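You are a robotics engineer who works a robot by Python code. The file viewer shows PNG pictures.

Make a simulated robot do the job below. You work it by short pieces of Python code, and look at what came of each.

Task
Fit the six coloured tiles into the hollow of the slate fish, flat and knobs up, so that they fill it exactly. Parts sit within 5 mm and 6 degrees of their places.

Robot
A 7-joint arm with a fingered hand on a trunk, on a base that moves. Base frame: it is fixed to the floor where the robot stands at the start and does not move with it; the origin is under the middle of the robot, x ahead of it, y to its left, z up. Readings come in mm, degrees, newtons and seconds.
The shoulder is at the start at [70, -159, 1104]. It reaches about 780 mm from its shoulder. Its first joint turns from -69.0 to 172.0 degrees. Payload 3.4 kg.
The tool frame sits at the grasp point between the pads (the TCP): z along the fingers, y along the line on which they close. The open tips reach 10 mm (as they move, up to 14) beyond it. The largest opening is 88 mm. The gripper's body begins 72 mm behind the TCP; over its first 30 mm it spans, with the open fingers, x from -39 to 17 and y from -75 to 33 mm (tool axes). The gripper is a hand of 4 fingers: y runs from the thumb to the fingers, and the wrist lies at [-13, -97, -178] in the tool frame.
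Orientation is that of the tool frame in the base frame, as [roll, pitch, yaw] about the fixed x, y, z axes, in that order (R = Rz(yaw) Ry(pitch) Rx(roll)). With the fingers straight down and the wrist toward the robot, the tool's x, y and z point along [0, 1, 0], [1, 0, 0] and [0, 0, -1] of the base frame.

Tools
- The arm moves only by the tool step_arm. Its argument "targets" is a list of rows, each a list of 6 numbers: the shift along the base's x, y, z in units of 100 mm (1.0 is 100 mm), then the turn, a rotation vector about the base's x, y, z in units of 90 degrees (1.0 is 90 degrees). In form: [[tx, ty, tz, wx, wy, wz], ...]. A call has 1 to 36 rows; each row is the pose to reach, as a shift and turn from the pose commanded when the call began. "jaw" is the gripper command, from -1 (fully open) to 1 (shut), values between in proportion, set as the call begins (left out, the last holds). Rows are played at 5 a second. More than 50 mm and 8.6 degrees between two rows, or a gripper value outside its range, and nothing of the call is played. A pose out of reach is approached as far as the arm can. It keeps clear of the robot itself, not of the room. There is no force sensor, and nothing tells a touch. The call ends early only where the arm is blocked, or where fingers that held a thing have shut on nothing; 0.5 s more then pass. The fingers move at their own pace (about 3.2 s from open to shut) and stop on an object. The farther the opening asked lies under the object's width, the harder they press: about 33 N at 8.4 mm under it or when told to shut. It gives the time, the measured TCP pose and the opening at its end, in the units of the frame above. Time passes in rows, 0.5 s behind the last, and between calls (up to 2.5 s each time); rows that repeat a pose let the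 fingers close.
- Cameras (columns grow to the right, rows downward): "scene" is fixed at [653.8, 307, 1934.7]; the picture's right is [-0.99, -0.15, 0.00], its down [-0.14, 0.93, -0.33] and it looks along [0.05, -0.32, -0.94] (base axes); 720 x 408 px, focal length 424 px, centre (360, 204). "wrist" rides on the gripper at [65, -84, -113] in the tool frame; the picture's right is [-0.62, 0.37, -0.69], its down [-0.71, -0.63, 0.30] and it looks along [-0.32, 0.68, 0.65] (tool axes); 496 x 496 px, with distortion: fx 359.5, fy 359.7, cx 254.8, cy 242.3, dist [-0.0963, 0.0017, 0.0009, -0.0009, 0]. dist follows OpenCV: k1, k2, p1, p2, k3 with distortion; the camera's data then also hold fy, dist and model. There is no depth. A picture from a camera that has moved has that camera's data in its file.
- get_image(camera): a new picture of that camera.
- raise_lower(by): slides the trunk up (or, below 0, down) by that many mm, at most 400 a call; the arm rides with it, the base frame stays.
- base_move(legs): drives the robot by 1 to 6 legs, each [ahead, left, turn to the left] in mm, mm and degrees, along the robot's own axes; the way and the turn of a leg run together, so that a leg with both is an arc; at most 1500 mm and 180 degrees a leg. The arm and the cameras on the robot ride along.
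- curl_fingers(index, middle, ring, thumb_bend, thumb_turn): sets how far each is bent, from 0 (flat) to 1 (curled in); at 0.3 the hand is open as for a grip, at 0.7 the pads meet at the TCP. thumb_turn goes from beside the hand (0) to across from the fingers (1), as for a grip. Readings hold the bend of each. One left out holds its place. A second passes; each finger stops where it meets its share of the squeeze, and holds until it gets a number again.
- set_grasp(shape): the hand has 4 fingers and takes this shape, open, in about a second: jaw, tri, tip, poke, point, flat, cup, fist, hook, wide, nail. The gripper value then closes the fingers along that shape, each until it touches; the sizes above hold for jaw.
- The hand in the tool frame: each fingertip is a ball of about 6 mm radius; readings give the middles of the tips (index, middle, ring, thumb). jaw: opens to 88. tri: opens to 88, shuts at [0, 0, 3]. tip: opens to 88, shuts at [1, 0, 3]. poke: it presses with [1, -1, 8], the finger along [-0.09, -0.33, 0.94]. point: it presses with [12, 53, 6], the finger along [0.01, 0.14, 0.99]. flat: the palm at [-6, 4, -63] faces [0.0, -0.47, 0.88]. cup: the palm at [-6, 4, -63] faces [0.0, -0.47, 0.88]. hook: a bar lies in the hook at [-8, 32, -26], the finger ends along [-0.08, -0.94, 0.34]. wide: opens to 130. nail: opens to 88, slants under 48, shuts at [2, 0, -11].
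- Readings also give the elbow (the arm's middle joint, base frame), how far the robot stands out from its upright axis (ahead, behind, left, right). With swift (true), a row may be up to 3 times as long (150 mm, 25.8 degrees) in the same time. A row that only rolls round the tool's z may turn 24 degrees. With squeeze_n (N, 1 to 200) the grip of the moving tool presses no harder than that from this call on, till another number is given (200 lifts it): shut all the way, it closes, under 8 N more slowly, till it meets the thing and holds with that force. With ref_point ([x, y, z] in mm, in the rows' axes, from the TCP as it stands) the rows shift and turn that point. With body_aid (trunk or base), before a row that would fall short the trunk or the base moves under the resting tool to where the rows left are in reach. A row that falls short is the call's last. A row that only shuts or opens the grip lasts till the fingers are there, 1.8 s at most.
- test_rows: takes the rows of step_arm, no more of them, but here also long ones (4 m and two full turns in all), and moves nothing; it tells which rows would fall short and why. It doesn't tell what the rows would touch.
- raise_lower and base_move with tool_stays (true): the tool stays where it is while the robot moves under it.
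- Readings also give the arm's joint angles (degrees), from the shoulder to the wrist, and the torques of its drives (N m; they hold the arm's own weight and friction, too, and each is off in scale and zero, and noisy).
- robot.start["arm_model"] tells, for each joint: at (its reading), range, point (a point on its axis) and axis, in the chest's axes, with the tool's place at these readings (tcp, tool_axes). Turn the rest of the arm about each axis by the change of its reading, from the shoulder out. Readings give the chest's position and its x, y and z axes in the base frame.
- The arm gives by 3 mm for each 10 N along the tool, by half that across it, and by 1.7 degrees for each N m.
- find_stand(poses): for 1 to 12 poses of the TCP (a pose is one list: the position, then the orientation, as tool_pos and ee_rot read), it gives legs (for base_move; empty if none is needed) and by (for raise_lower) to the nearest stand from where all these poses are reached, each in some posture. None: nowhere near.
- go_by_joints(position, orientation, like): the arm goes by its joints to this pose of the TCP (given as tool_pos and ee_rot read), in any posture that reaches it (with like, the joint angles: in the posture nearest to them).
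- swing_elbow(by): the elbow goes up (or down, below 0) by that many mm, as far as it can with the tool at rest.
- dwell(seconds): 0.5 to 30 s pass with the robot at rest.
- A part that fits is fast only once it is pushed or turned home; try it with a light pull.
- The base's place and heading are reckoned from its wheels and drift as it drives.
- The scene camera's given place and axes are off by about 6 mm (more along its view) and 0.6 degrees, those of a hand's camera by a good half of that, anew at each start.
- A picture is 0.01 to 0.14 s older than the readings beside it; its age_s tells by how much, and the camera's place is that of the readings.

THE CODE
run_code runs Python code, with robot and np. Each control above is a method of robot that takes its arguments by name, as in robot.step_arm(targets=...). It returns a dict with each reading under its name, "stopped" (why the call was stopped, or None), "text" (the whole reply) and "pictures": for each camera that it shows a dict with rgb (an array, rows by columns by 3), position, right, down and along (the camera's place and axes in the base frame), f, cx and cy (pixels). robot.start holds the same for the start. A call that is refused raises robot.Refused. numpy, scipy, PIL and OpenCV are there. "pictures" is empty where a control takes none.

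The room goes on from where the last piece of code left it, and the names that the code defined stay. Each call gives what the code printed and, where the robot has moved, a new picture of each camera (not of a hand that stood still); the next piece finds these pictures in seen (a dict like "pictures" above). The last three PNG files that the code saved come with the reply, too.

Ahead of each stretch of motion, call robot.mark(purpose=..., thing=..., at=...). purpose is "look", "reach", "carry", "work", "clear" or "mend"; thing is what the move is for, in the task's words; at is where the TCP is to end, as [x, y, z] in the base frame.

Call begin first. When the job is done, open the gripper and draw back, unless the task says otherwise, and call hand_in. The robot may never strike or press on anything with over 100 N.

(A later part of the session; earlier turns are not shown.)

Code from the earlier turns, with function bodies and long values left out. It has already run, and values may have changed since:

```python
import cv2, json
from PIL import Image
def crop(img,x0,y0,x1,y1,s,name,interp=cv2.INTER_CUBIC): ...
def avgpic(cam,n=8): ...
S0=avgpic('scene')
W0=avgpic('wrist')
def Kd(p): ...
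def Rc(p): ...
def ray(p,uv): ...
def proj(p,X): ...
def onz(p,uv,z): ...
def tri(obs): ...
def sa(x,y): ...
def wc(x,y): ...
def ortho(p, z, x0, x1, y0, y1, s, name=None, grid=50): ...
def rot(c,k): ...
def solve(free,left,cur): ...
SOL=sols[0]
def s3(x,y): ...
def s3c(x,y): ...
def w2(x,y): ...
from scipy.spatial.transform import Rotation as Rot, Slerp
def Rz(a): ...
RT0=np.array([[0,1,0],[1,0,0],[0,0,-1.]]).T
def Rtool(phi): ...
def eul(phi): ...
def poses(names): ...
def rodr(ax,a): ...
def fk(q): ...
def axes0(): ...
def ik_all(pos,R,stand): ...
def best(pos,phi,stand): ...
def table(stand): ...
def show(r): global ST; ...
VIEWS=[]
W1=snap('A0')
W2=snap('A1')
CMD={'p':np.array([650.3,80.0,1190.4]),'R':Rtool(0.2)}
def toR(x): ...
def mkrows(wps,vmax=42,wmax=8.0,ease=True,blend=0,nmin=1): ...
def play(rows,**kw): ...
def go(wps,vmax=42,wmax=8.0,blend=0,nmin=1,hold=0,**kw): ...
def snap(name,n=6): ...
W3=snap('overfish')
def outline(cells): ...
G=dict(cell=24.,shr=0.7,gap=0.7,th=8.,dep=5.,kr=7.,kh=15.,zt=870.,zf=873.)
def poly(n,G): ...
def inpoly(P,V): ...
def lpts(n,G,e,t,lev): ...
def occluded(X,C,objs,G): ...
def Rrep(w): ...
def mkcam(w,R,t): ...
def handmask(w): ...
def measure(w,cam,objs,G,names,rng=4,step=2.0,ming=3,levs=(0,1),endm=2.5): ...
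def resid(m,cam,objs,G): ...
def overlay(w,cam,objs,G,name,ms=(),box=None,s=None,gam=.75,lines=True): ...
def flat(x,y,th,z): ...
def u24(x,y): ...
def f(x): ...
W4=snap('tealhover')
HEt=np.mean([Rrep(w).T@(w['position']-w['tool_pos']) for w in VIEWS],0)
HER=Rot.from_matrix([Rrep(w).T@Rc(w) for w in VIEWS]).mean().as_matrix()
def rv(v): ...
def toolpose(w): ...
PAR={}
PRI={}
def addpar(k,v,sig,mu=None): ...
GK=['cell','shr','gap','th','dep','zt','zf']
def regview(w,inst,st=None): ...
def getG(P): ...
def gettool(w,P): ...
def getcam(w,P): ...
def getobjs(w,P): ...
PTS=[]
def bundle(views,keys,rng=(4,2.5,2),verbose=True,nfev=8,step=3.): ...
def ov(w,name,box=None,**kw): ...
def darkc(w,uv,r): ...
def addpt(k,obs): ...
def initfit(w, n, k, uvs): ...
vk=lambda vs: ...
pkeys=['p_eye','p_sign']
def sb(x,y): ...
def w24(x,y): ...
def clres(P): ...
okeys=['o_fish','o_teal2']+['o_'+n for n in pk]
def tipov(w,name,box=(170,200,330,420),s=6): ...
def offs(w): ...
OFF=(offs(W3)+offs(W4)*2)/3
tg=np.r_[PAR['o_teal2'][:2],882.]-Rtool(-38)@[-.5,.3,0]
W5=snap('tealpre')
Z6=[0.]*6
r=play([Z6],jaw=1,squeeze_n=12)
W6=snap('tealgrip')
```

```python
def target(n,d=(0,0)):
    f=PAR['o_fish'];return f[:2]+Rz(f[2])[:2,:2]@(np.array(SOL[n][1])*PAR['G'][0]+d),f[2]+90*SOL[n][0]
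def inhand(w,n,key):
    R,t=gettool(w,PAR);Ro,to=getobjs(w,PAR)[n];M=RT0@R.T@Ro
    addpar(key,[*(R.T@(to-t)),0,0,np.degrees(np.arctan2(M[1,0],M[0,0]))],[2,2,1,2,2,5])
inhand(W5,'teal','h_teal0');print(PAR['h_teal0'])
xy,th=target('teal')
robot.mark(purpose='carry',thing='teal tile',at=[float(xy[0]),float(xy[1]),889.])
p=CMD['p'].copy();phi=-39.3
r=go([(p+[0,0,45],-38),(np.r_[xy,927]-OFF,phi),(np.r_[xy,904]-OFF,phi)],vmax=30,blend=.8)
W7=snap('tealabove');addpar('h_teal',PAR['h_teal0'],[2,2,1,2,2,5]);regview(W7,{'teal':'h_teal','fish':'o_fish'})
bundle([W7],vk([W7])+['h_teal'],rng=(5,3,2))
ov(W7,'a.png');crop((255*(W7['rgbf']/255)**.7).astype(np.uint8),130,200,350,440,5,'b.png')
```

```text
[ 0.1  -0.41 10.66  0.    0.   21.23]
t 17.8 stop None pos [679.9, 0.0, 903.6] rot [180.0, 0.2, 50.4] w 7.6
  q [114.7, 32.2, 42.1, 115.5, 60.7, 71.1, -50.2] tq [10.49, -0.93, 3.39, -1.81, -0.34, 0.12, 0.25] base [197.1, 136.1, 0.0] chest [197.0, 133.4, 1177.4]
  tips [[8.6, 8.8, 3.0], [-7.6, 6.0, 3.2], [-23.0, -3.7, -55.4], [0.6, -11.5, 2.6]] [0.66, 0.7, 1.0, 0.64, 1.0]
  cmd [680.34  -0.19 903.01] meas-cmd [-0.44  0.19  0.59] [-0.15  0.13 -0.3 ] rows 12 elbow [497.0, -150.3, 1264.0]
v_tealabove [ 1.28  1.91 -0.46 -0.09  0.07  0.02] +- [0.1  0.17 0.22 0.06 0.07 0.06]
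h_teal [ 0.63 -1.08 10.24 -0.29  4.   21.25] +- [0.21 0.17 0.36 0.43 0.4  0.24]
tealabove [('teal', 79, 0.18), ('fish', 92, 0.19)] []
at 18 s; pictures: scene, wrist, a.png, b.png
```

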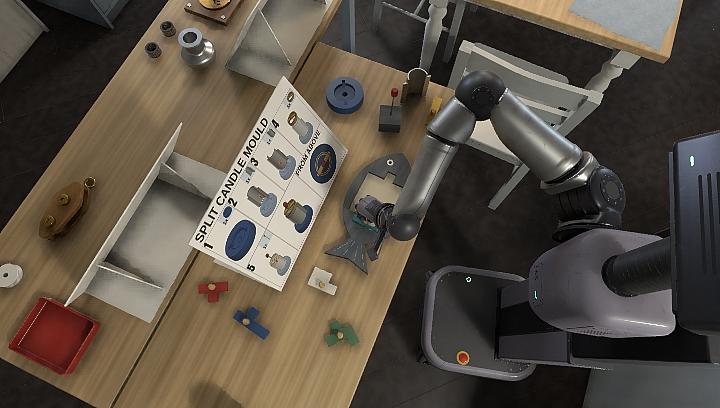

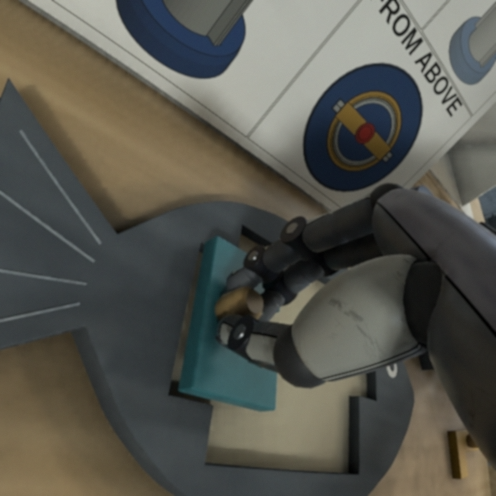

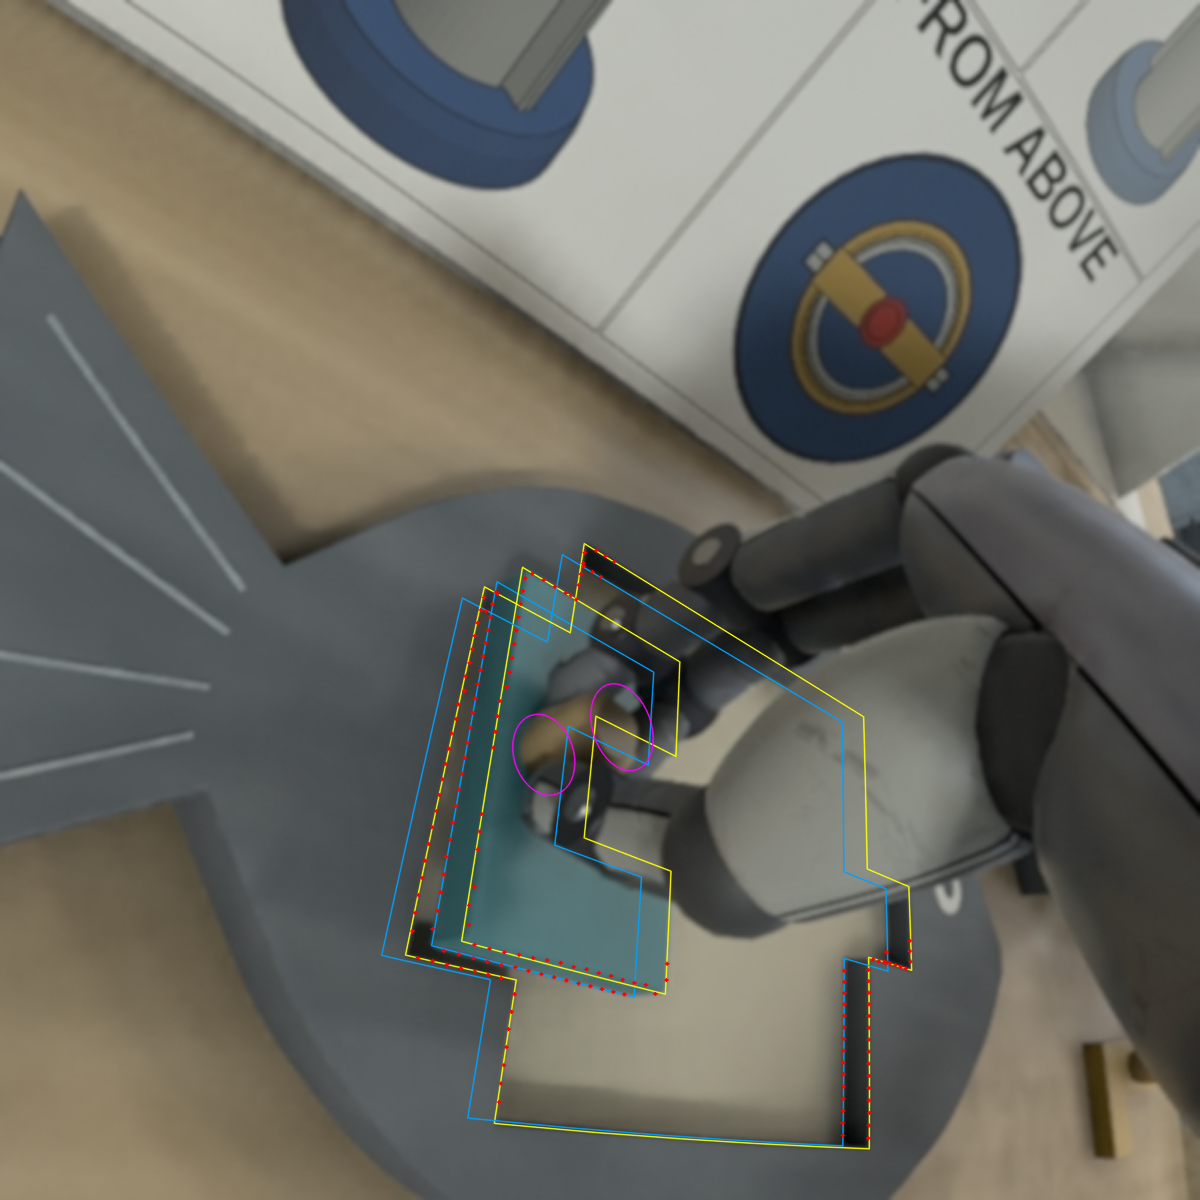

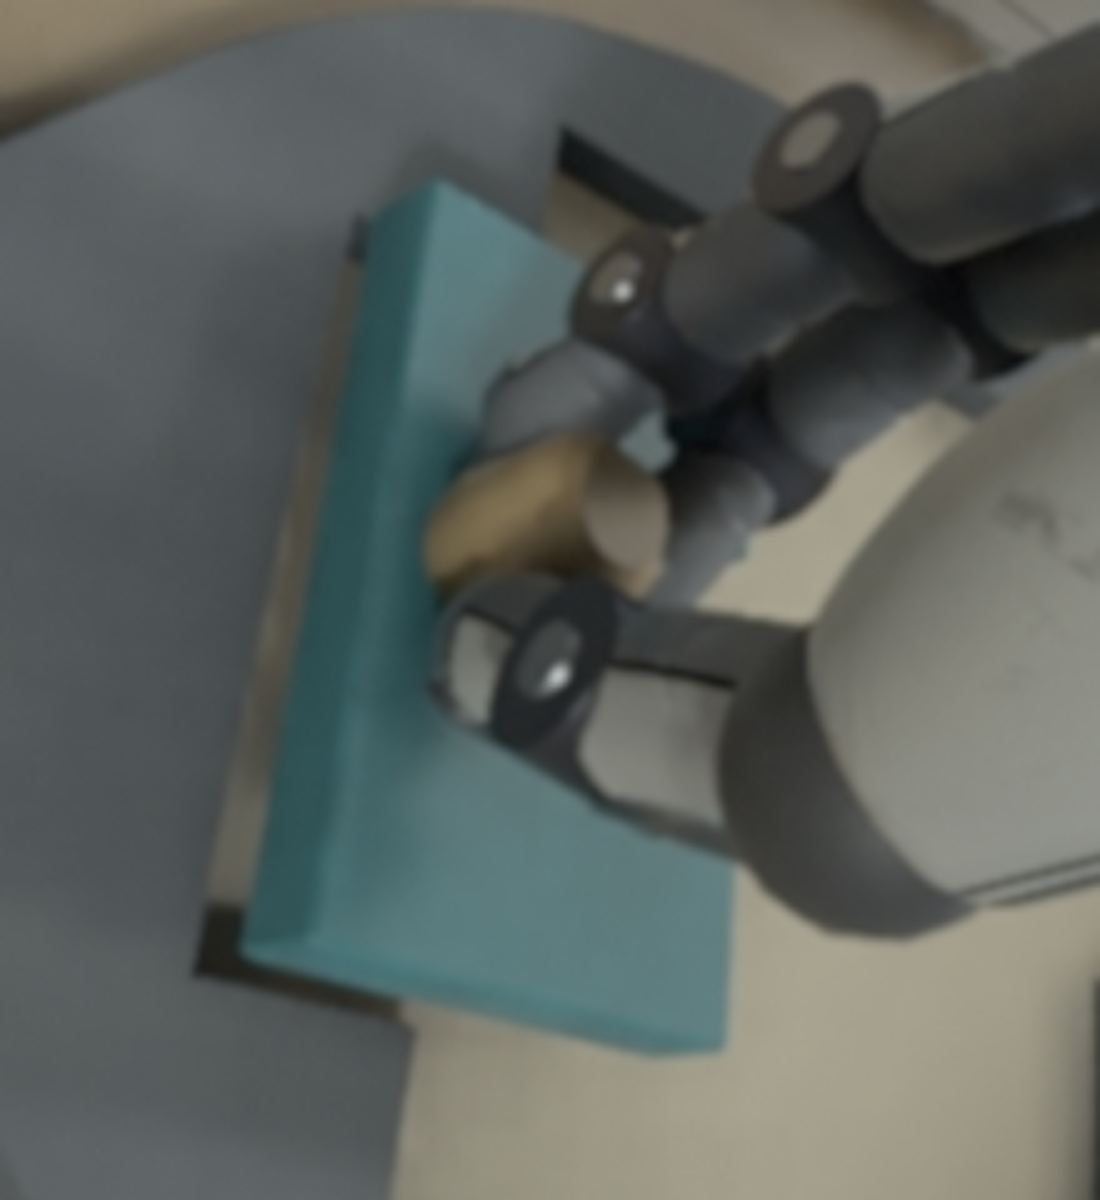

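```python
G.update(rho=1.0,kh=18.,kr=7.3,ins=0.)
_lpts=lpts
def epts(n,G,e,t,lev,kind,Cl):
    if n=='fish': return _lpts(n,G,e,t,lev)
    rho=G['rho'];P=_lpts(n,G,e,t,lev);V=poly(n,G);d=V[(e+1)%len(V)]-V[e];d/=np.linalg.norm(d,axis=1,keepdims=True)
    nr=np.c_[d[:,1],-d[:,0],np.zeros(len(d))];up=np.outer(1-2*lev,[0,0,1.])
    c=P-rho*(nr+up);q=np.cross(Cl-c,np.c_[d,np.zeros(len(d))]);q/=np.linalg.norm(q,axis=1,keepdims=True);q*=np.sign((q*(nr+up)).sum(1))[:,None]
    q=np.where((kind==0)[:,None],(nr+up)*.707-nr*G['ins']/rho,q)
    return c+rho*q
def resid(m,cam,objs,G):
    R,t=objs[m['n']]
    r=((proj(cam,epts(m['n'],G,m['e'],m['t'],m['lev'],m['kind'],(cam['position']-t)@R)@R.T+t)-m['uv'])*m['nn']).sum(1)
    if m['n']!='fish': r=r*np.where(m['kind']==0,.4,1)
    return r
GK+=['ins'];addpar('G',np.r_[24,.3,.35,9.5,8,871.5,877.4,.3],[.02,1,1,3,3,15,15,.5])
VSIG=[1.,1.,1.,.12,.12,.12]
for k in PRI:
    if k.startswith('v_'):PRI[k]=(np.zeros(6),np.array(VSIG))
_regview=regview
def regview(w,inst,st=None):
    _regview(w,inst,st)
    if 'tips' in w:PRI['v_'+w['name']]=(np.zeros(6),np.array(VSIG))
measure.__defaults__=(4,2.0,2.0,(0,1),2.5)
addpar('o_teal3',PAR['o_teal2'],5);regview(W6,{'teal':'o_teal3','fish':'o_fish'})
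W7['inst']['yellow']='o_yellow'
for w in(W5,W6):PTS.append((w,'p_eye',darkc(w,np.array([187.,99]),9)))
VS=[S0,W0,W1,W2,W3,W4,W5,W6,W7];okeys+=['o_teal3','h_teal']
import time;t0=time.time()
bundle(VS,['he','sc','st0','G']+okeys+vk(VS)+pkeys,rng=(3,2.5,2.5),step=2.)
print(time.time()-t0)
def rel(w,n):
    o=getobjs(w,PAR);R,t=o[n];Rf,tf=o['fish'];g=getG(PAR)
    b=Rf.T@(t+R@[0,0,-g['th']]-tf)-np.r_[np.array(SOL[n][1])*g['cell'],0]
    a=np.degrees(Rot.from_matrix(Rf.T@R@Rz(-90*SOL[n][0])).as_rotvec());print(n,'bottom offset in fish frame',b,'rot',a);return b,a
rel(W7,'teal')
ov(W7,'a.png',(140,190,400,490));ov(W6,'b.png',(130,200,350,440));ov(W4,'c.png',(0,280,300,496))
```

```text
he [0.91 0.67 0.43 0.13 0.04 0.12] +- [0.95 0.92 1.02 0.08 0.07 0.16]
sc [-2.97  3.06  1.99  0.32  0.17  0.06] +- [5.37 4.4  3.07 0.24 0.29 0.18]
st0 [0.14 0.43 0.12] +- [1.23 1.51 0.15]
G [ 23.98   0.32   0.28   9.73   7.87 869.96 877.77   0.19] +- [0.02 0.08 0.06 0.19 0.08 1.1  1.08 0.1 ]
o_fish [658.36 -66.24 -17.69] +- [0.95 1.01 0.16]
o_teal2 [ 540.76 -201.74  -16.96] +- [1.01 0.96 0.2 ]
o_red [1035.07  224.46   15.25] +- [2.08 2.12 2.09]
o_blue [930.75 291.73 -24.19] +- [1.57 1.63 0.25]
o_white [766.38 177.4  -14.04] +- [1.21 1.22 0.27]
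o_green [702.14 288.58  37.05] +- [1.47 1.26 1.11]
o_teal [ 569.41 -254.03  -20.43] +- [1.11 1.12 1.09]
o_yellow [ 541.77 -349.72  -12.66] +- [1.29 1.13 0.48]
o_teal3 [ 540.61 -201.43  -16.42] +- [1.03 0.98 0.25]
h_teal [ 0.97 -0.44 10.61 -0.59  3.04 21.44] +- [0.98 0.91 0.94 0.41 0.45 0.29]
v_start [ 0.01  0.03  0.85 -0.01 -0.01  0.01] +- [0.97 0.97 0.73 0.1  0.09 0.11]
v_A0 [ 0.13  0.63  0.42  0.11 -0.09 -0.03] +- [0.67 0.62 0.53 0.08 0.09 0.06]
v_A1 [ 0.09 -0.35  0.3   0.04 -0.05 -0.04] +- [0.67 0.61 0.52 0.08 0.09 0.06]
v_overfish [-0.5  -0.13  1.39 -0.04  0.23 -0.02] +- [0.72 0.68 0.47 0.08 0.09 0.07]
v_tealhover [-0.49 -1.33 -0.72  0.02 -0.06  0.05] +- [0.6  0.51 0.51 0.11 0.11 0.09]
v_tealpre [ 0.02 -0.38 -1.03 -0.01  0.04 -0.02] +- [0.52 0.5  0.46 0.11 0.1  0.08]
v_tealgrip [ 0.1  -0.14 -1.02 -0.02  0.01 -0.02] +- [0.57 0.51 0.5  0.11 0.11 0.09]
v_tealabove [ 0.71  1.61 -0.19 -0.15  0.08  0.06] +- [0.65 0.58 0.48 0.09 0.09 0.07]
S0 [('red', 24, 0.11), ('blue', 33, 0.04), ('white', 27, 0.08), ('green', 41, 0.16), ('teal', 60, 0.09), ('yellow', 52, 0.14), ('fish', 66, 0.08)] [('p_eye', [-0.1, -0.3]), ('p_sign', [-0.4, -0.3])]
start [('fish', 234, 0.05), ('white', 126, 0.2), ('green', 27, 0.19)] [('p_eye', [0.3, 0.2]), ('p_sign', [-0.1, 0.3])]
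A0 [('fish', 160, 0.13), ('white', 85, 0.09), ('blue', 173, 0.2)] []
A1 [('fish', 162, 0.11), ('white', 77, 0.13), ('blue', 173, 0.15)] []
overfish [('fish', 385, 0.12), ('white', 87, 0.17), ('teal', 23, 0.07)] [('p_eye', [0.6, 0.7]), ('p_sign', [-0.5, 0.2])]
tealhover [('teal', 107, 0.15), ('yellow', 28, 0.41)] [('p_eye', [-0.2, 0.3]), ('p_sign', [0.1, -0.3])]
tealpre [('teal', 109, 0.15), ('fish', 62, 0.16)] [('p_eye', [-0.3, -0.3])]
tealgrip [('teal', 114, 0.11), ('fish', 62, 0.18)] [('p_eye', [-0.2, -0.1])]
tealabove [('teal', 117, 0.11), ('fish', 134, 0.16), ('yellow', 84, 0.1)] []
5.860597133636475
teal bottom offset in fish frame [0.41 0.47 4.64] rot [ 0.24  3.09 -0.46]
at 18 s; pictures: a.png, b.png, c.png
```

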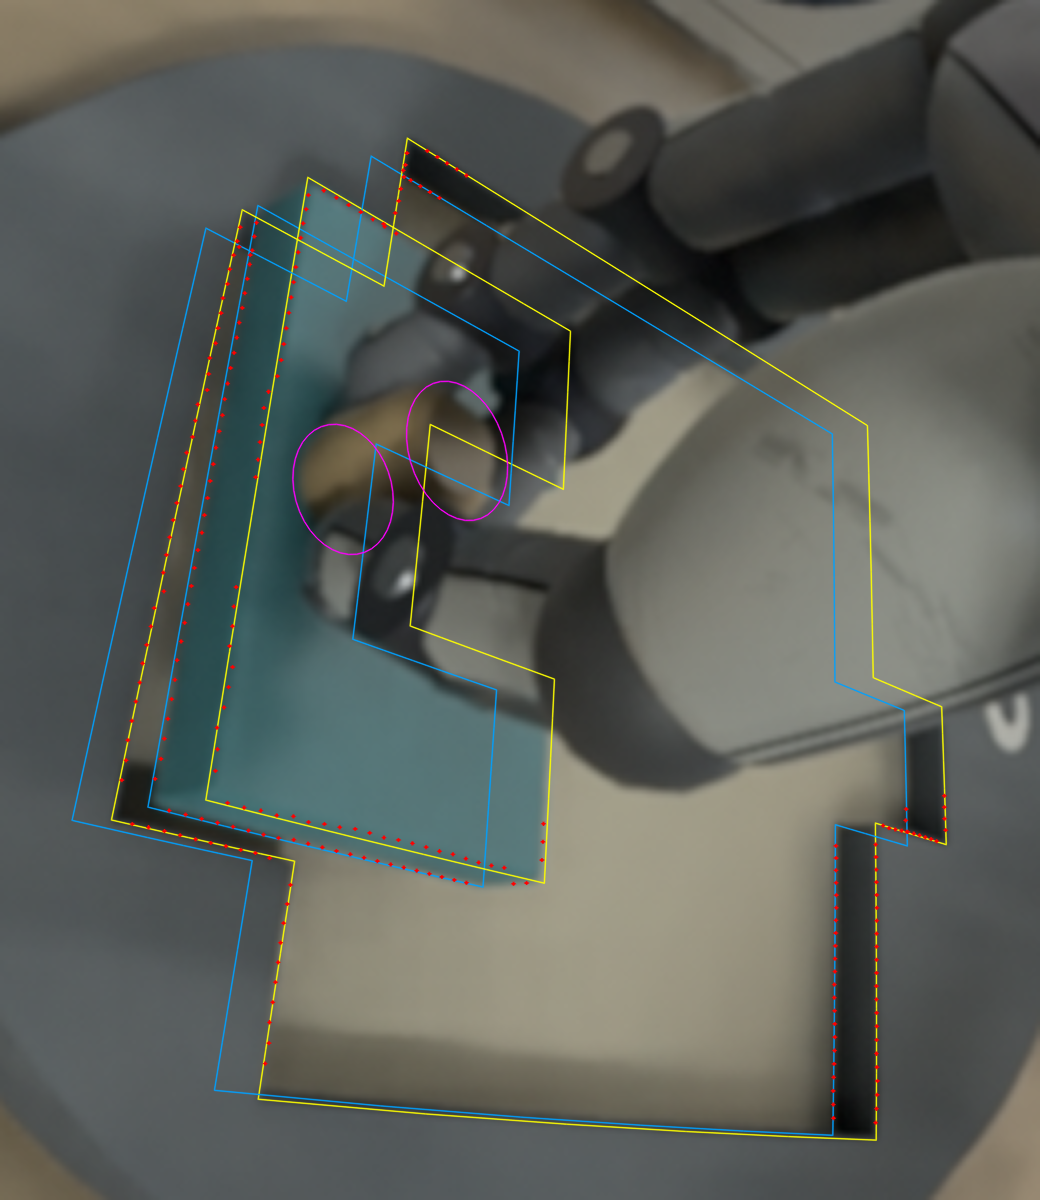

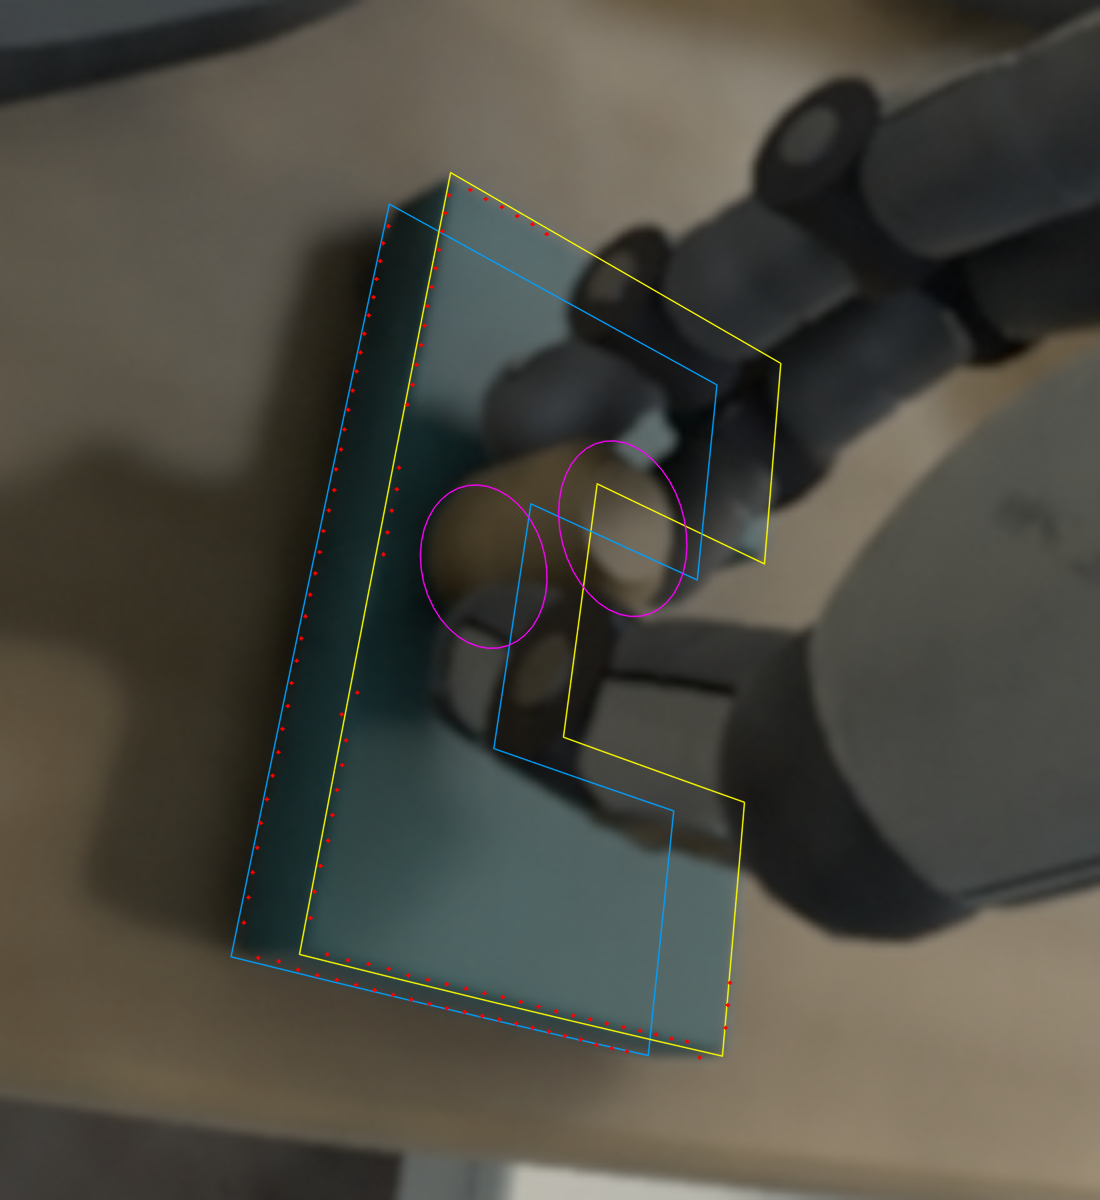

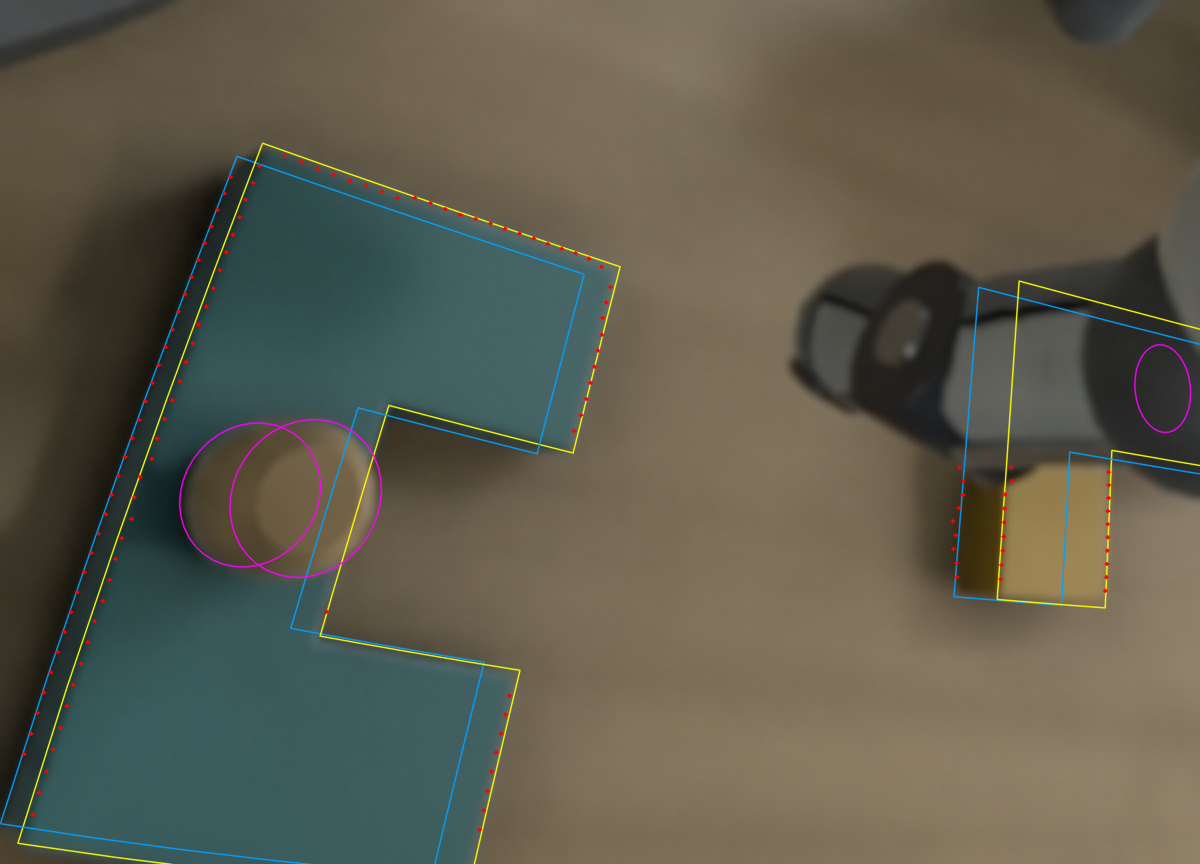

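```python
def aim(w,n,d,z,dth=0):
    # commanded pose that puts the tile's bottom centre at offset d (fish frame), z over the rim, level
    o=getobjs(w,PAR);R,t=o[n];Rf,tf=o['fish'];g=getG(PAR)
    b=t+R@[0,0,-g['th']];bt=tf+Rf@np.r_[np.array(SOL[n][1])*g['cell']+d,z]
    D=Rf@Rz(90*SOL[n][0]+dth)@R.T
    Rt,tt=gettool(w,PAR)
    return (w['cmd']+(bt+D@(tt-b))-tt, D@w['cmdR'])
PLACED={}
def look(name,n,prev,sig=(1,1,.5,1.5,1.5,2),rng=(4,2.5,2),extra={}):
    w=snap(name,8);k='h_'+name;addpar(k,PAR[prev],sig);regview(w,{n:k,'fish':'o_fish',**PLACED,**extra})
    PAR['v_'+name][:3]=PAR['v_'+VIEWS[-2]['name']][:3]
    bundle([w],vk([w])+[k]+list(PLACED.values()),rng=rng,step=1.5);rel(w,n);return w
def gam(w,g=.7): return (255*(w['rgbf']/255)**g).astype(np.uint8)
r=go([aim(W7,'teal',(0,-.8),1.2)],nmin=2)
W8=look('tealrim','teal','h_teal')
ov(W8,'a.png',(140,190,400,490))
```

```text
t 19.3 stop None pos [678.8, 1.3, 900.9] rot [177.2, -1.0, 51.1] w 7.8
  q [114.3, 31.7, 41.0, 117.6, 56.0, 72.2, -45.9] tq [11.17, 0.03, 3.33, -1.36, -0.33, 0.3, 0.24] base [197.1, 136.1, 0.0] chest [197.0, 133.7, 1177.4]
  tips [[6.7, 9.4, 3.5], [-7.6, 6.0, 3.2], [-23.0, -3.7, -55.4], [0.6, -11.5, 2.6]] [0.66, 0.7, 1.0, 0.64, 1.0]
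  cmd [678.55  -0.86 899.58] meas-cmd [0.25 2.16 1.32] [ 0.18  0.07 -0.08] rows 2 elbow [499.5, -154.2, 1258.3]
v_tealrim [ 0.06  0.56 -0.43 -0.07  0.14 -0.08] +- [0.07 0.12 0.18 0.07 0.07 0.05]
h_tealrim [ 1.03 -0.52 10.55 -0.86  3.47 20.85] +- [0.14 0.11 0.24 0.34 0.35 0.2 ]
tealrim [('teal', 156, 0.13), ('fish', 256, 0.18)] []
teal bottom offset in fish frame [-0.19  0.2   2.02] rot [ 0.33  0.59 -0.46]
at 19 s; pictures: scene, wrist, a.png
```

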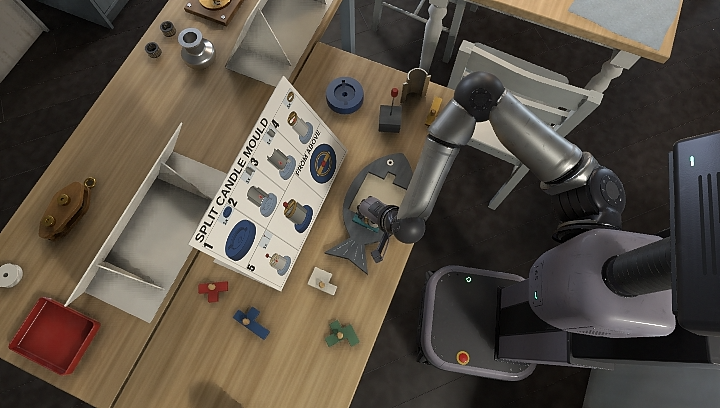

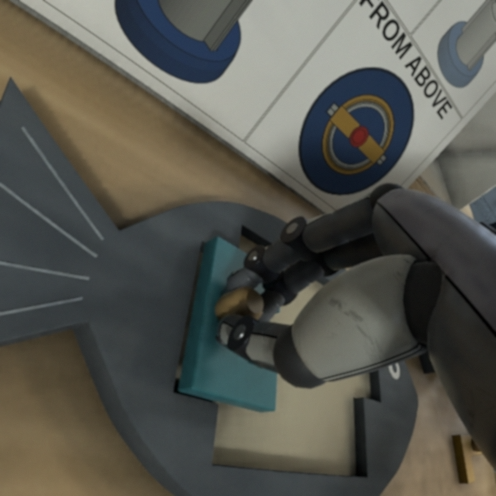

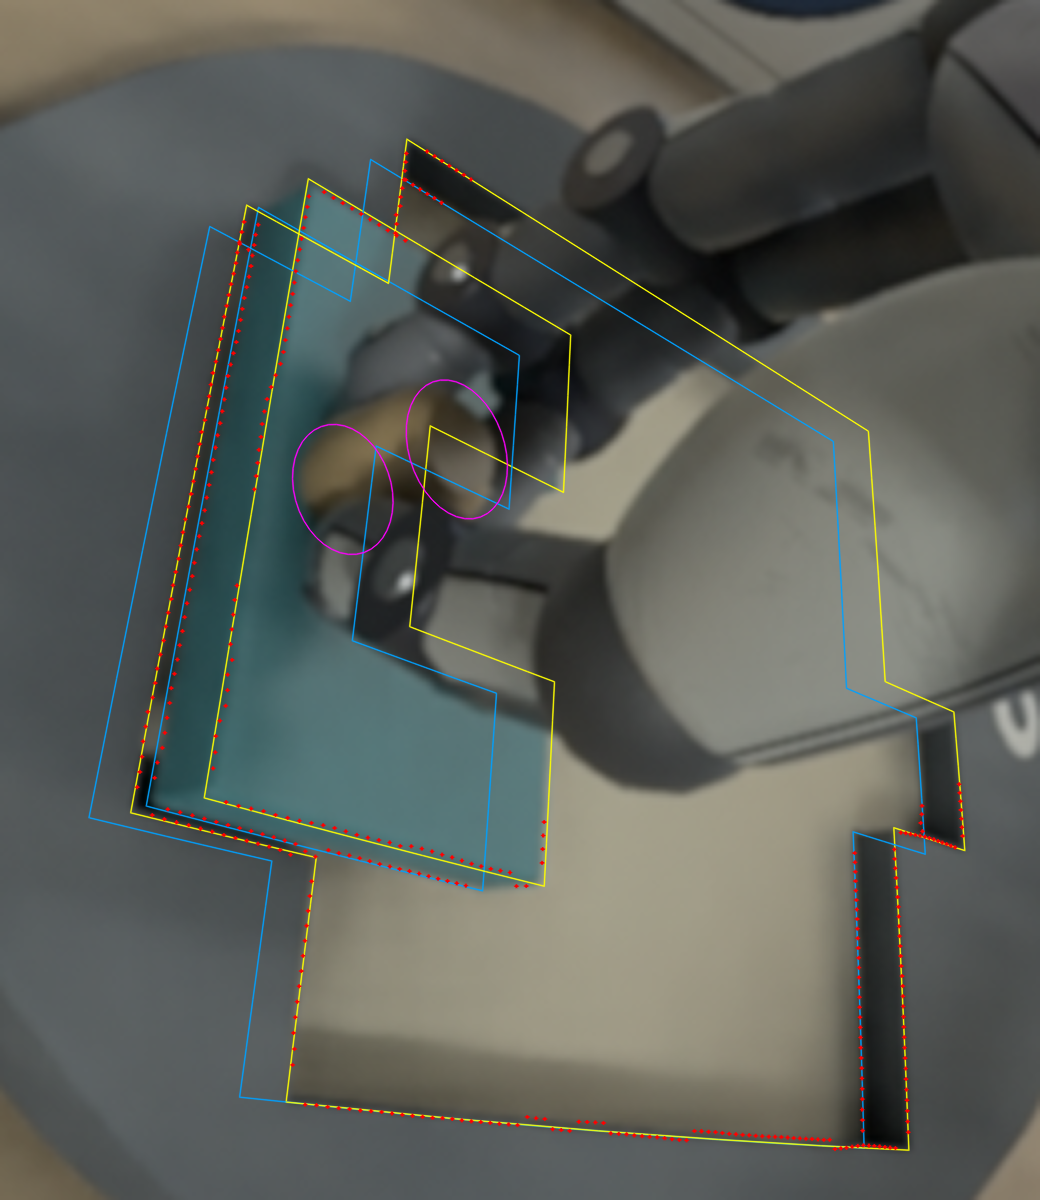

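```python
r=go([aim(W8,'teal',(0,-.4),.5),aim(W8,'teal',(0,-.3),-8.3)],vmax=4)
W9=look('tealin','teal','h_tealrim')
ov(W9,'a.png',(140,190,400,490));crop(gam(W9),130,200,350,440,5,'b.png')
```

```text
t 20.7 stop None pos [677.6, -0.0, 889.9] rot [176.6, -1.3, 51.5] w 8.0
  q [112.9, 31.1, 40.1, 117.2, 53.8, 72.0, -44.4] tq [9.71, -0.98, 3.18, -1.3, -0.22, 0.13, 0.22] base [197.1, 136.1, 0.0] chest [197.1, 133.6, 1177.4]
  tips [[7.7, 8.2, 3.3], [-7.6, 6.0, 3.2], [-23.0, -3.7, -55.4], [-0.5, -11.5, 2.2]] [0.67, 0.7, 1.0, 0.64, 1.0]
  cmd [678.42  -1.22 889.26] meas-cmd [-0.82  1.22  0.64] [ 0.53 -0.12 -0.16] rows 4 elbow [504.0, -149.7, 1253.6]
v_tealin [ 1.8   1.28  0.18 -0.12  0.16 -0.11] +- [0.06 0.14 0.19 0.07 0.07 0.05]
h_tealin [ 0.9  -0.58 10.25 -1.4   2.48 22.07] +- [0.24 0.19 0.3  0.44 0.5  0.31]
tealin [('teal', 96, 0.07), ('fish', 253, 0.15)] []
teal bottom offset in fish frame [ 0.   -1.12 -7.99] rot [-0.69 -0.69  1.14]
at 21 s; pictures: scene, wrist, a.png, b.png
```

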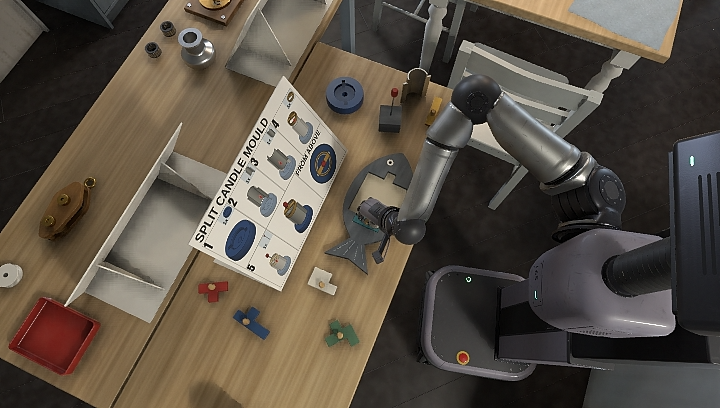

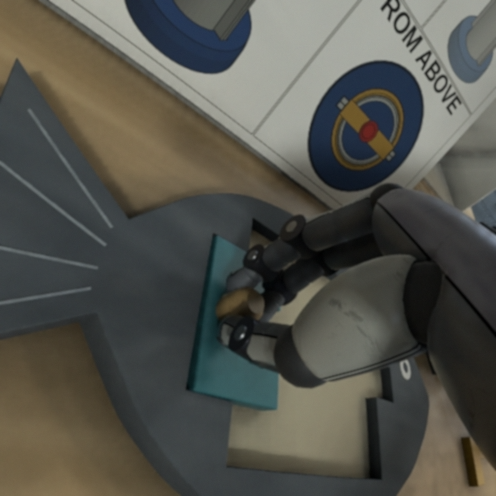

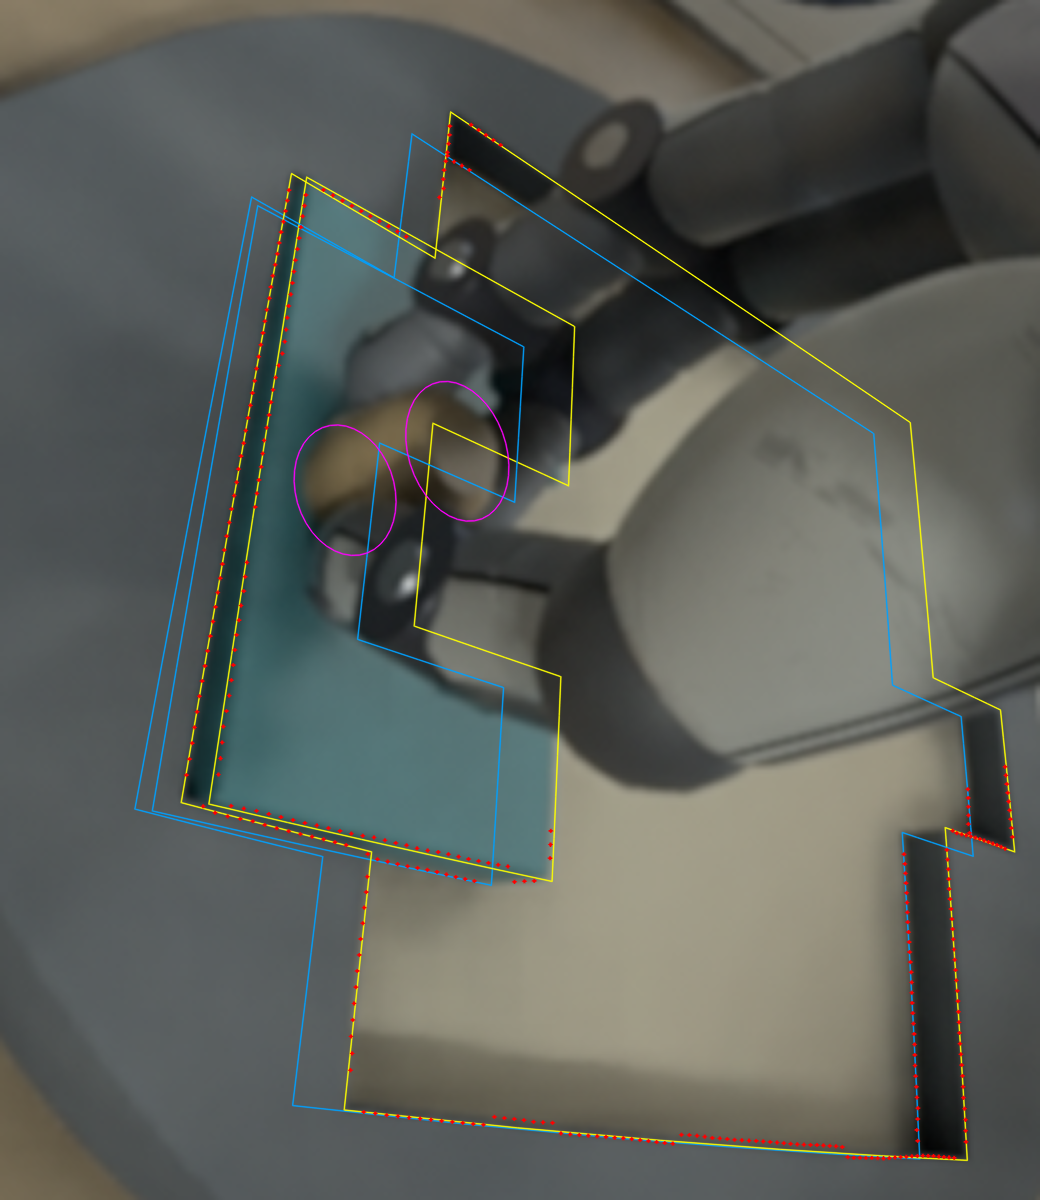

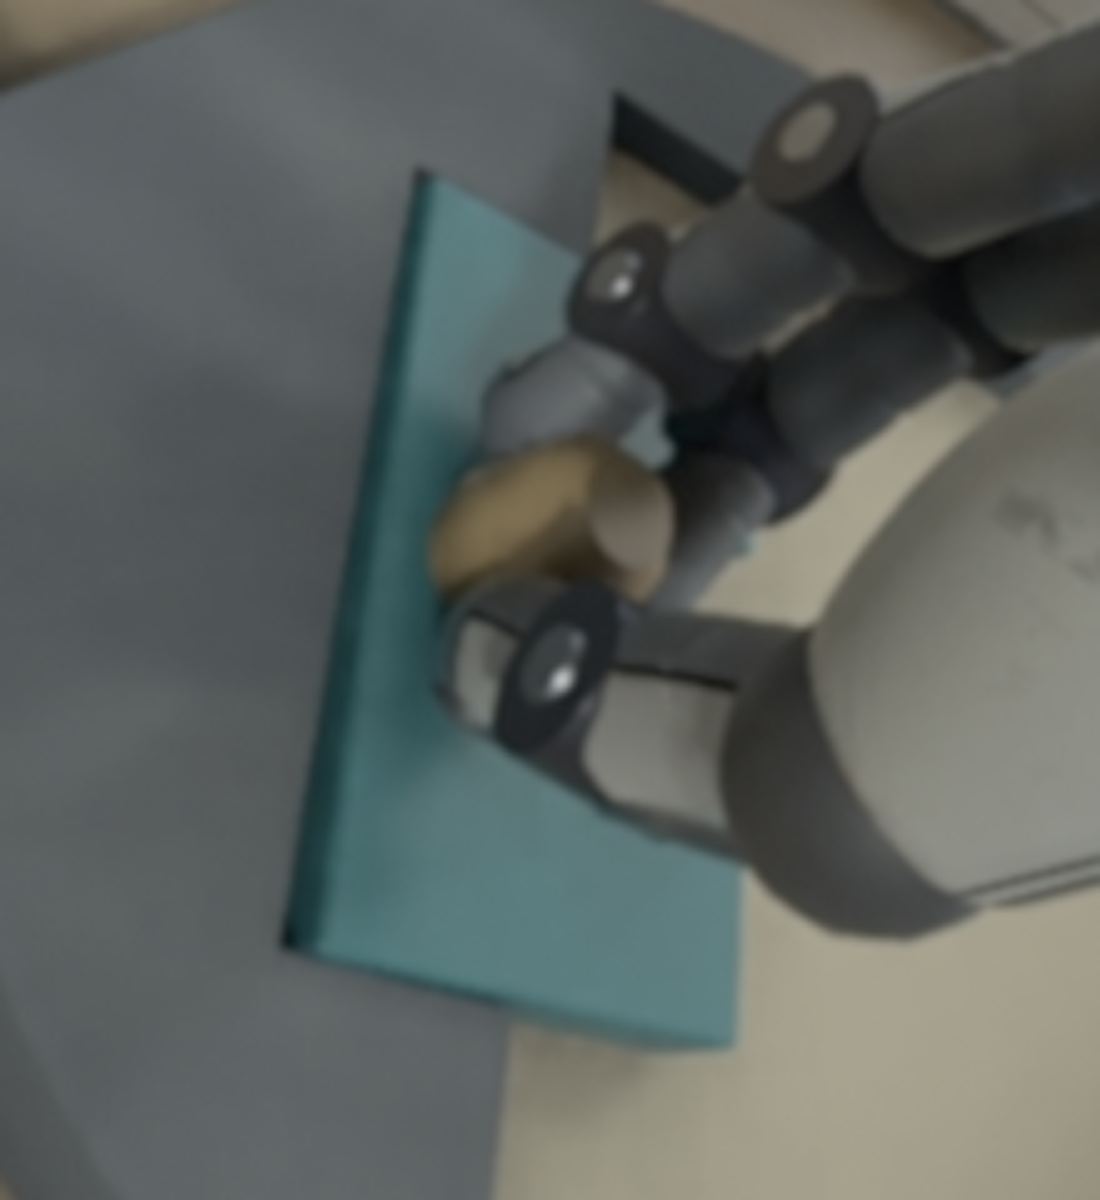

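```python
def fdir(i,j,z=0): return Rz(PAR['o_fish'][2])@np.array([i,j,z],float)
r=go([(CMD['p']+fdir(0,2.0,0),Rz(-.6)@CMD['R'])])
robot.mark(purpose='clear',thing='teal tile',at=[679.,2.,940.])
r=play([Z6],jaw=0.3)
W10=snap('tealrel',8);addpar('f_teal',[0,0,0],[1.5,1.5,2]);PLACED['teal']='f_teal';regview(W10,{'fish':'o_fish',**PLACED});PAR['v_tealrel']=PAR['v_tealin'].copy()
bundle([W10],vk([W10])+['f_teal'],rng=(4,2.5,2),step=1.5)
ov(W10,'a.png',(140,190,400,490))
cam=lambda w:getcam(w,PAR)
print('pin head',tri([(cam(S0),sa(473,212)),(cam(W4),u24(1052,225)),(cam(W3),u24(1008,1160))]))
print('mould flange', tri([(cam(S0),sa(648,130)),(cam(W0),w2(645,877))]), onz(cam(S0),[sa(525,167),sa(590,92)],948))
def test(wps):
    rows=[];acc=np.zeros(3);Rp=CMD['R']
    for p,R in wps:
        R=toR(R);rows.append([float(v) for v in(*((np.array(p)-CMD['p'])/100),*(np.degrees(Rot.from_matrix(R@CMD['R'].T).as_rotvec())/90))])
    t=robot.test_rows(targets=rows)['text'];return t.split('fingertips at')[0]
yp=PAR['o_yellow'];xy,th=target('yellow');print(yp,xy,th)
for ph,d in((-60,175),(-75,175),(-90,175),(45,-185),(30,-185)):
    print(ph,d,test([(CMD['p']+[0,0,50],-40),((*yp[:2],930),ph),((*yp[:2],882),ph),((*yp[:2],930),ph),((545,-220,935),ph+d*.3),((570,-130,935),ph+d*.65),((*xy,930),ph+d),((*xy,890),ph+d)]))
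```

```text
t 21.3 stop None pos [678.4, 1.3, 890.7] rot [176.1, -0.9, 50.9] w 8.1
  q [112.7, 30.3, 40.4, 116.9, 54.4, 72.7, -44.0] tq [9.79, -1.15, 4.04, -1.1, -0.06, -0.07, 0.26] base [197.1, 136.0, 0.0] chest [197.2, 133.5, 1177.4]
  tips [[7.8, 9.1, 4.6], [-7.6, 6.0, 3.2], [-23.0, -3.7, -55.4], [-1.4, -11.7, 2.5]] [0.66, 0.7, 1.0, 0.64, 1.0]
  cmd [679.02   0.68 889.26] meas-cmd [-0.62  0.62  1.44] [-0.09 -0.26 -0.16] rows 1 elbow [506.6, -149.5, 1252.9]
t 22.7 stop None pos [679.3, 1.3, 890.2] rot [176.2, -1.0, 51.0] w 31.2
  q [112.7, 30.3, 40.5, 116.9, 54.4, 72.7, -44.0] tq [10.57, -0.03, 3.27, -1.53, -0.28, 0.24, 0.23] base [197.0, 136.1, 0.0] chest [197.0, 133.8, 1177.4]
  tips [[6.8, 20.5, 3.7], [-7.4, 20.3, 3.7], [-21.5, -6.0, -47.3], [0.0, -21.5, 2.5]] [0.56, 0.56, 0.95, 0.55, 1.0]
  cmd [679.02   0.68 889.26] meas-cmd [0.28 0.62 0.94] [ 0.05 -0.25 -0.06] rows 1 elbow [506.6, -149.5, 1252.9]
v_tealrel [ 0.72  1.45 -0.22 -0.11  0.25 -0.11] +- [0.07 0.14 0.18 0.07 0.07 0.05]
f_teal [-0.16  0.38 -0.14] +- [0.13 0.14 0.24]
tealrel [('fish', 234, 0.15), ('teal', 88, 0.12)] []
pin head (array([ 657.98, -305.65, 1018.29]), [array([-0.1,  0. ]), array([ 0.3, -1.1]), array([-0.4,  1. ])])
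mould flange (array([ 570.62, -413.77,  955.8 ]), [array([-0.,  0.]), array([0.1, 0.1])]) [[ 633.85 -385.57  948.  ]
 [ 604.15 -439.38  948.  ]]
[ 541.77 -349.72  -12.66] [612.67 -51.67] 162.30855908692163
-60 175 every row is in reach

-75 175 every row is in reach

-90 175 every row is in reach

45 -185 would fall short: row 2 (row 2: joint 7 at its end (1 is at the shoulder); short by 148.0 mm and 34.0 degrees; another posture of the arm reaches the last pose; with body_aid the robot looks for a place from which the rows are in reach)

30 -185 would fall short: row 2, 3, 4, 5 (row 2: joint 7 at its end (1 is at the shoulder); short by 121.0 mm and 23.0 degrees; another posture of the arm reaches the last pose; with body_aid the robot looks for a place from which the rows are in reach)
at 23 s; pictures: scene, wrist, a.png
```

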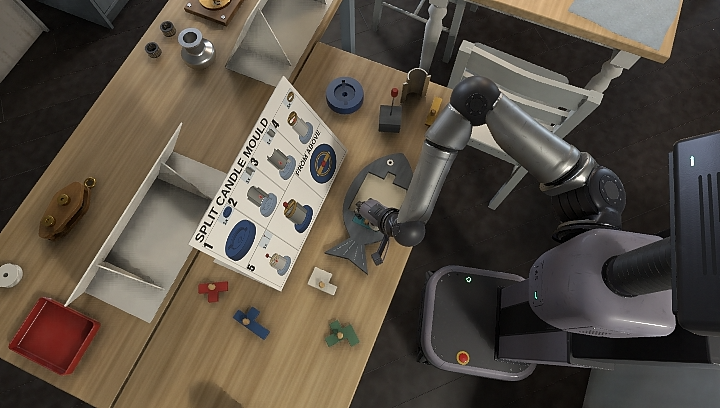

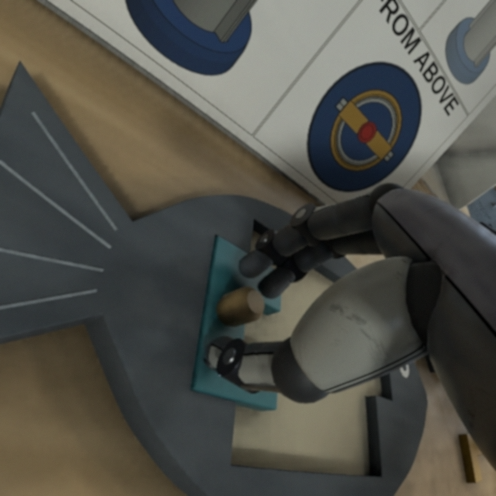

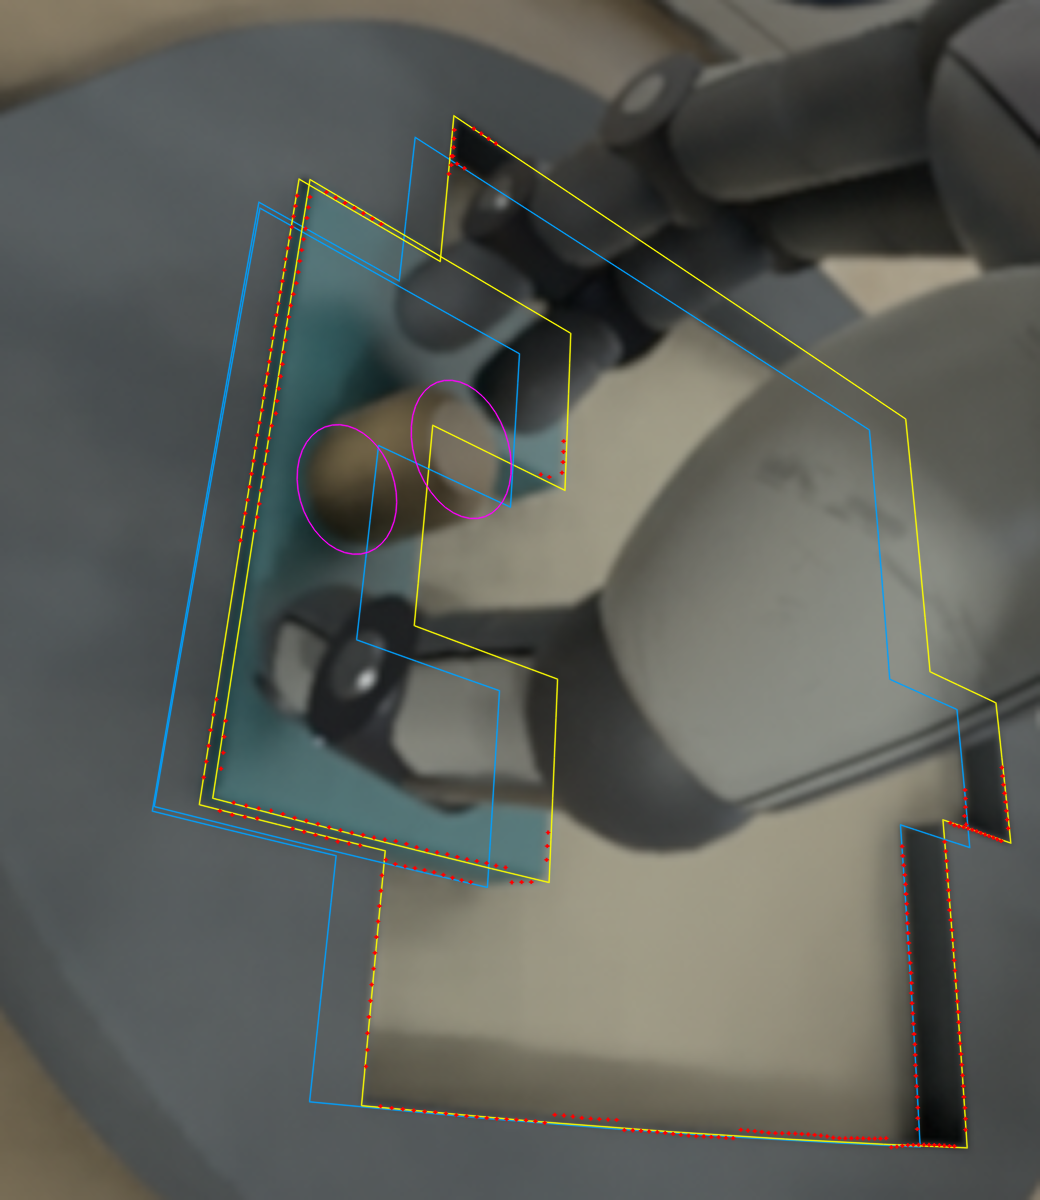

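```python
OFF=np.array([0.5,1.8,0.3])
def hover(n,phi,via=(),z=912,zt=935,vmax=40):
    p=PAR['o_'+n];robot.mark(purpose='reach',thing=n+' tile',at=[float(p[0]),float(p[1]),881.])
    up=CMD['p'].copy();up[2]=zt
    wps=[(up,CMD['R'])]+list(via)+[(np.r_[p[:2],zt]-OFF,phi),(np.r_[p[:2],z]-OFF,phi)]
    rows=mkrows(wps,vmax,8.,True,.6);t=robot.test_rows(targets=rows)['text'];assert t.startswith('every'),t
    play(rows);return seetile(n,n+'hover')
def seetile(n,name,extra={}):
    robot.get_image(camera='wrist')
    w=snap(name);k='o_'+name;addpar(k,PAR['o_'+n],[4,4,4]);regview(w,{n:k,**extra})
    PRI['v_'+name][1][:2]=.3 if not extra else 1
    bundle([w],vk([w])+[k],rng=(7,5,3,2),step=1.5);PRI['v_'+name][1][:2]=1
    R,t=gettool(w,PAR);print('knob in tool',R.T@(getobjs(w,PAR)[n][1]-t));return w
def descend(w,n,phi,h=11.3):
    to=getobjs(w,PAR)[n][1];tg=to-Rtool(phi)@[.7,-.5,h]
    return go([(tg-offs(w)+[0,0,14],phi),(tg-offs(w),phi)],vmax=16)
W11=hover('white',30)
ov(W11,'a.png')
```

```text
t 25.6 stop None pos [764.7, 178.3, 913.4] rot [179.9, -0.2, 119.8] w 31.4
  q [109.2, 14.9, 46.3, 87.6, 75.6, 26.0, -121.2] tq [12.55, 1.17, 3.56, -2.73, -0.1, -0.36, 0.23] base [197.1, 136.1, 0.0] chest [195.7, 133.9, 1179.3]
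  tips [[6.8, 20.5, 3.7], [-7.4, 20.3, 3.7], [-21.5, -6.0, -47.3], [0.0, -21.5, 2.5]] [0.56, 0.56, 0.95, 0.54, 1.0]
  cmd [765.88 175.6  911.7 ] meas-cmd [-1.18  2.7   1.7 ] [ 0.22  0.01 -0.2 ] rows 12 elbow [530.3, -74.0, 1246.0]
v_whitehover [ 0.    0.   -1.15  0.01  0.02  0.  ] +- [0.3  0.3  0.25 0.12 0.11 0.12]
o_whitehover [765.56 176.73 -14.2 ] +- [0.34 0.32 0.17]
whitehover [('white', 140, 0.11)] []
knob in tool [-1.32 -0.47 41.4 ]
at 26 s; pictures: scene, wrist, a.png
```

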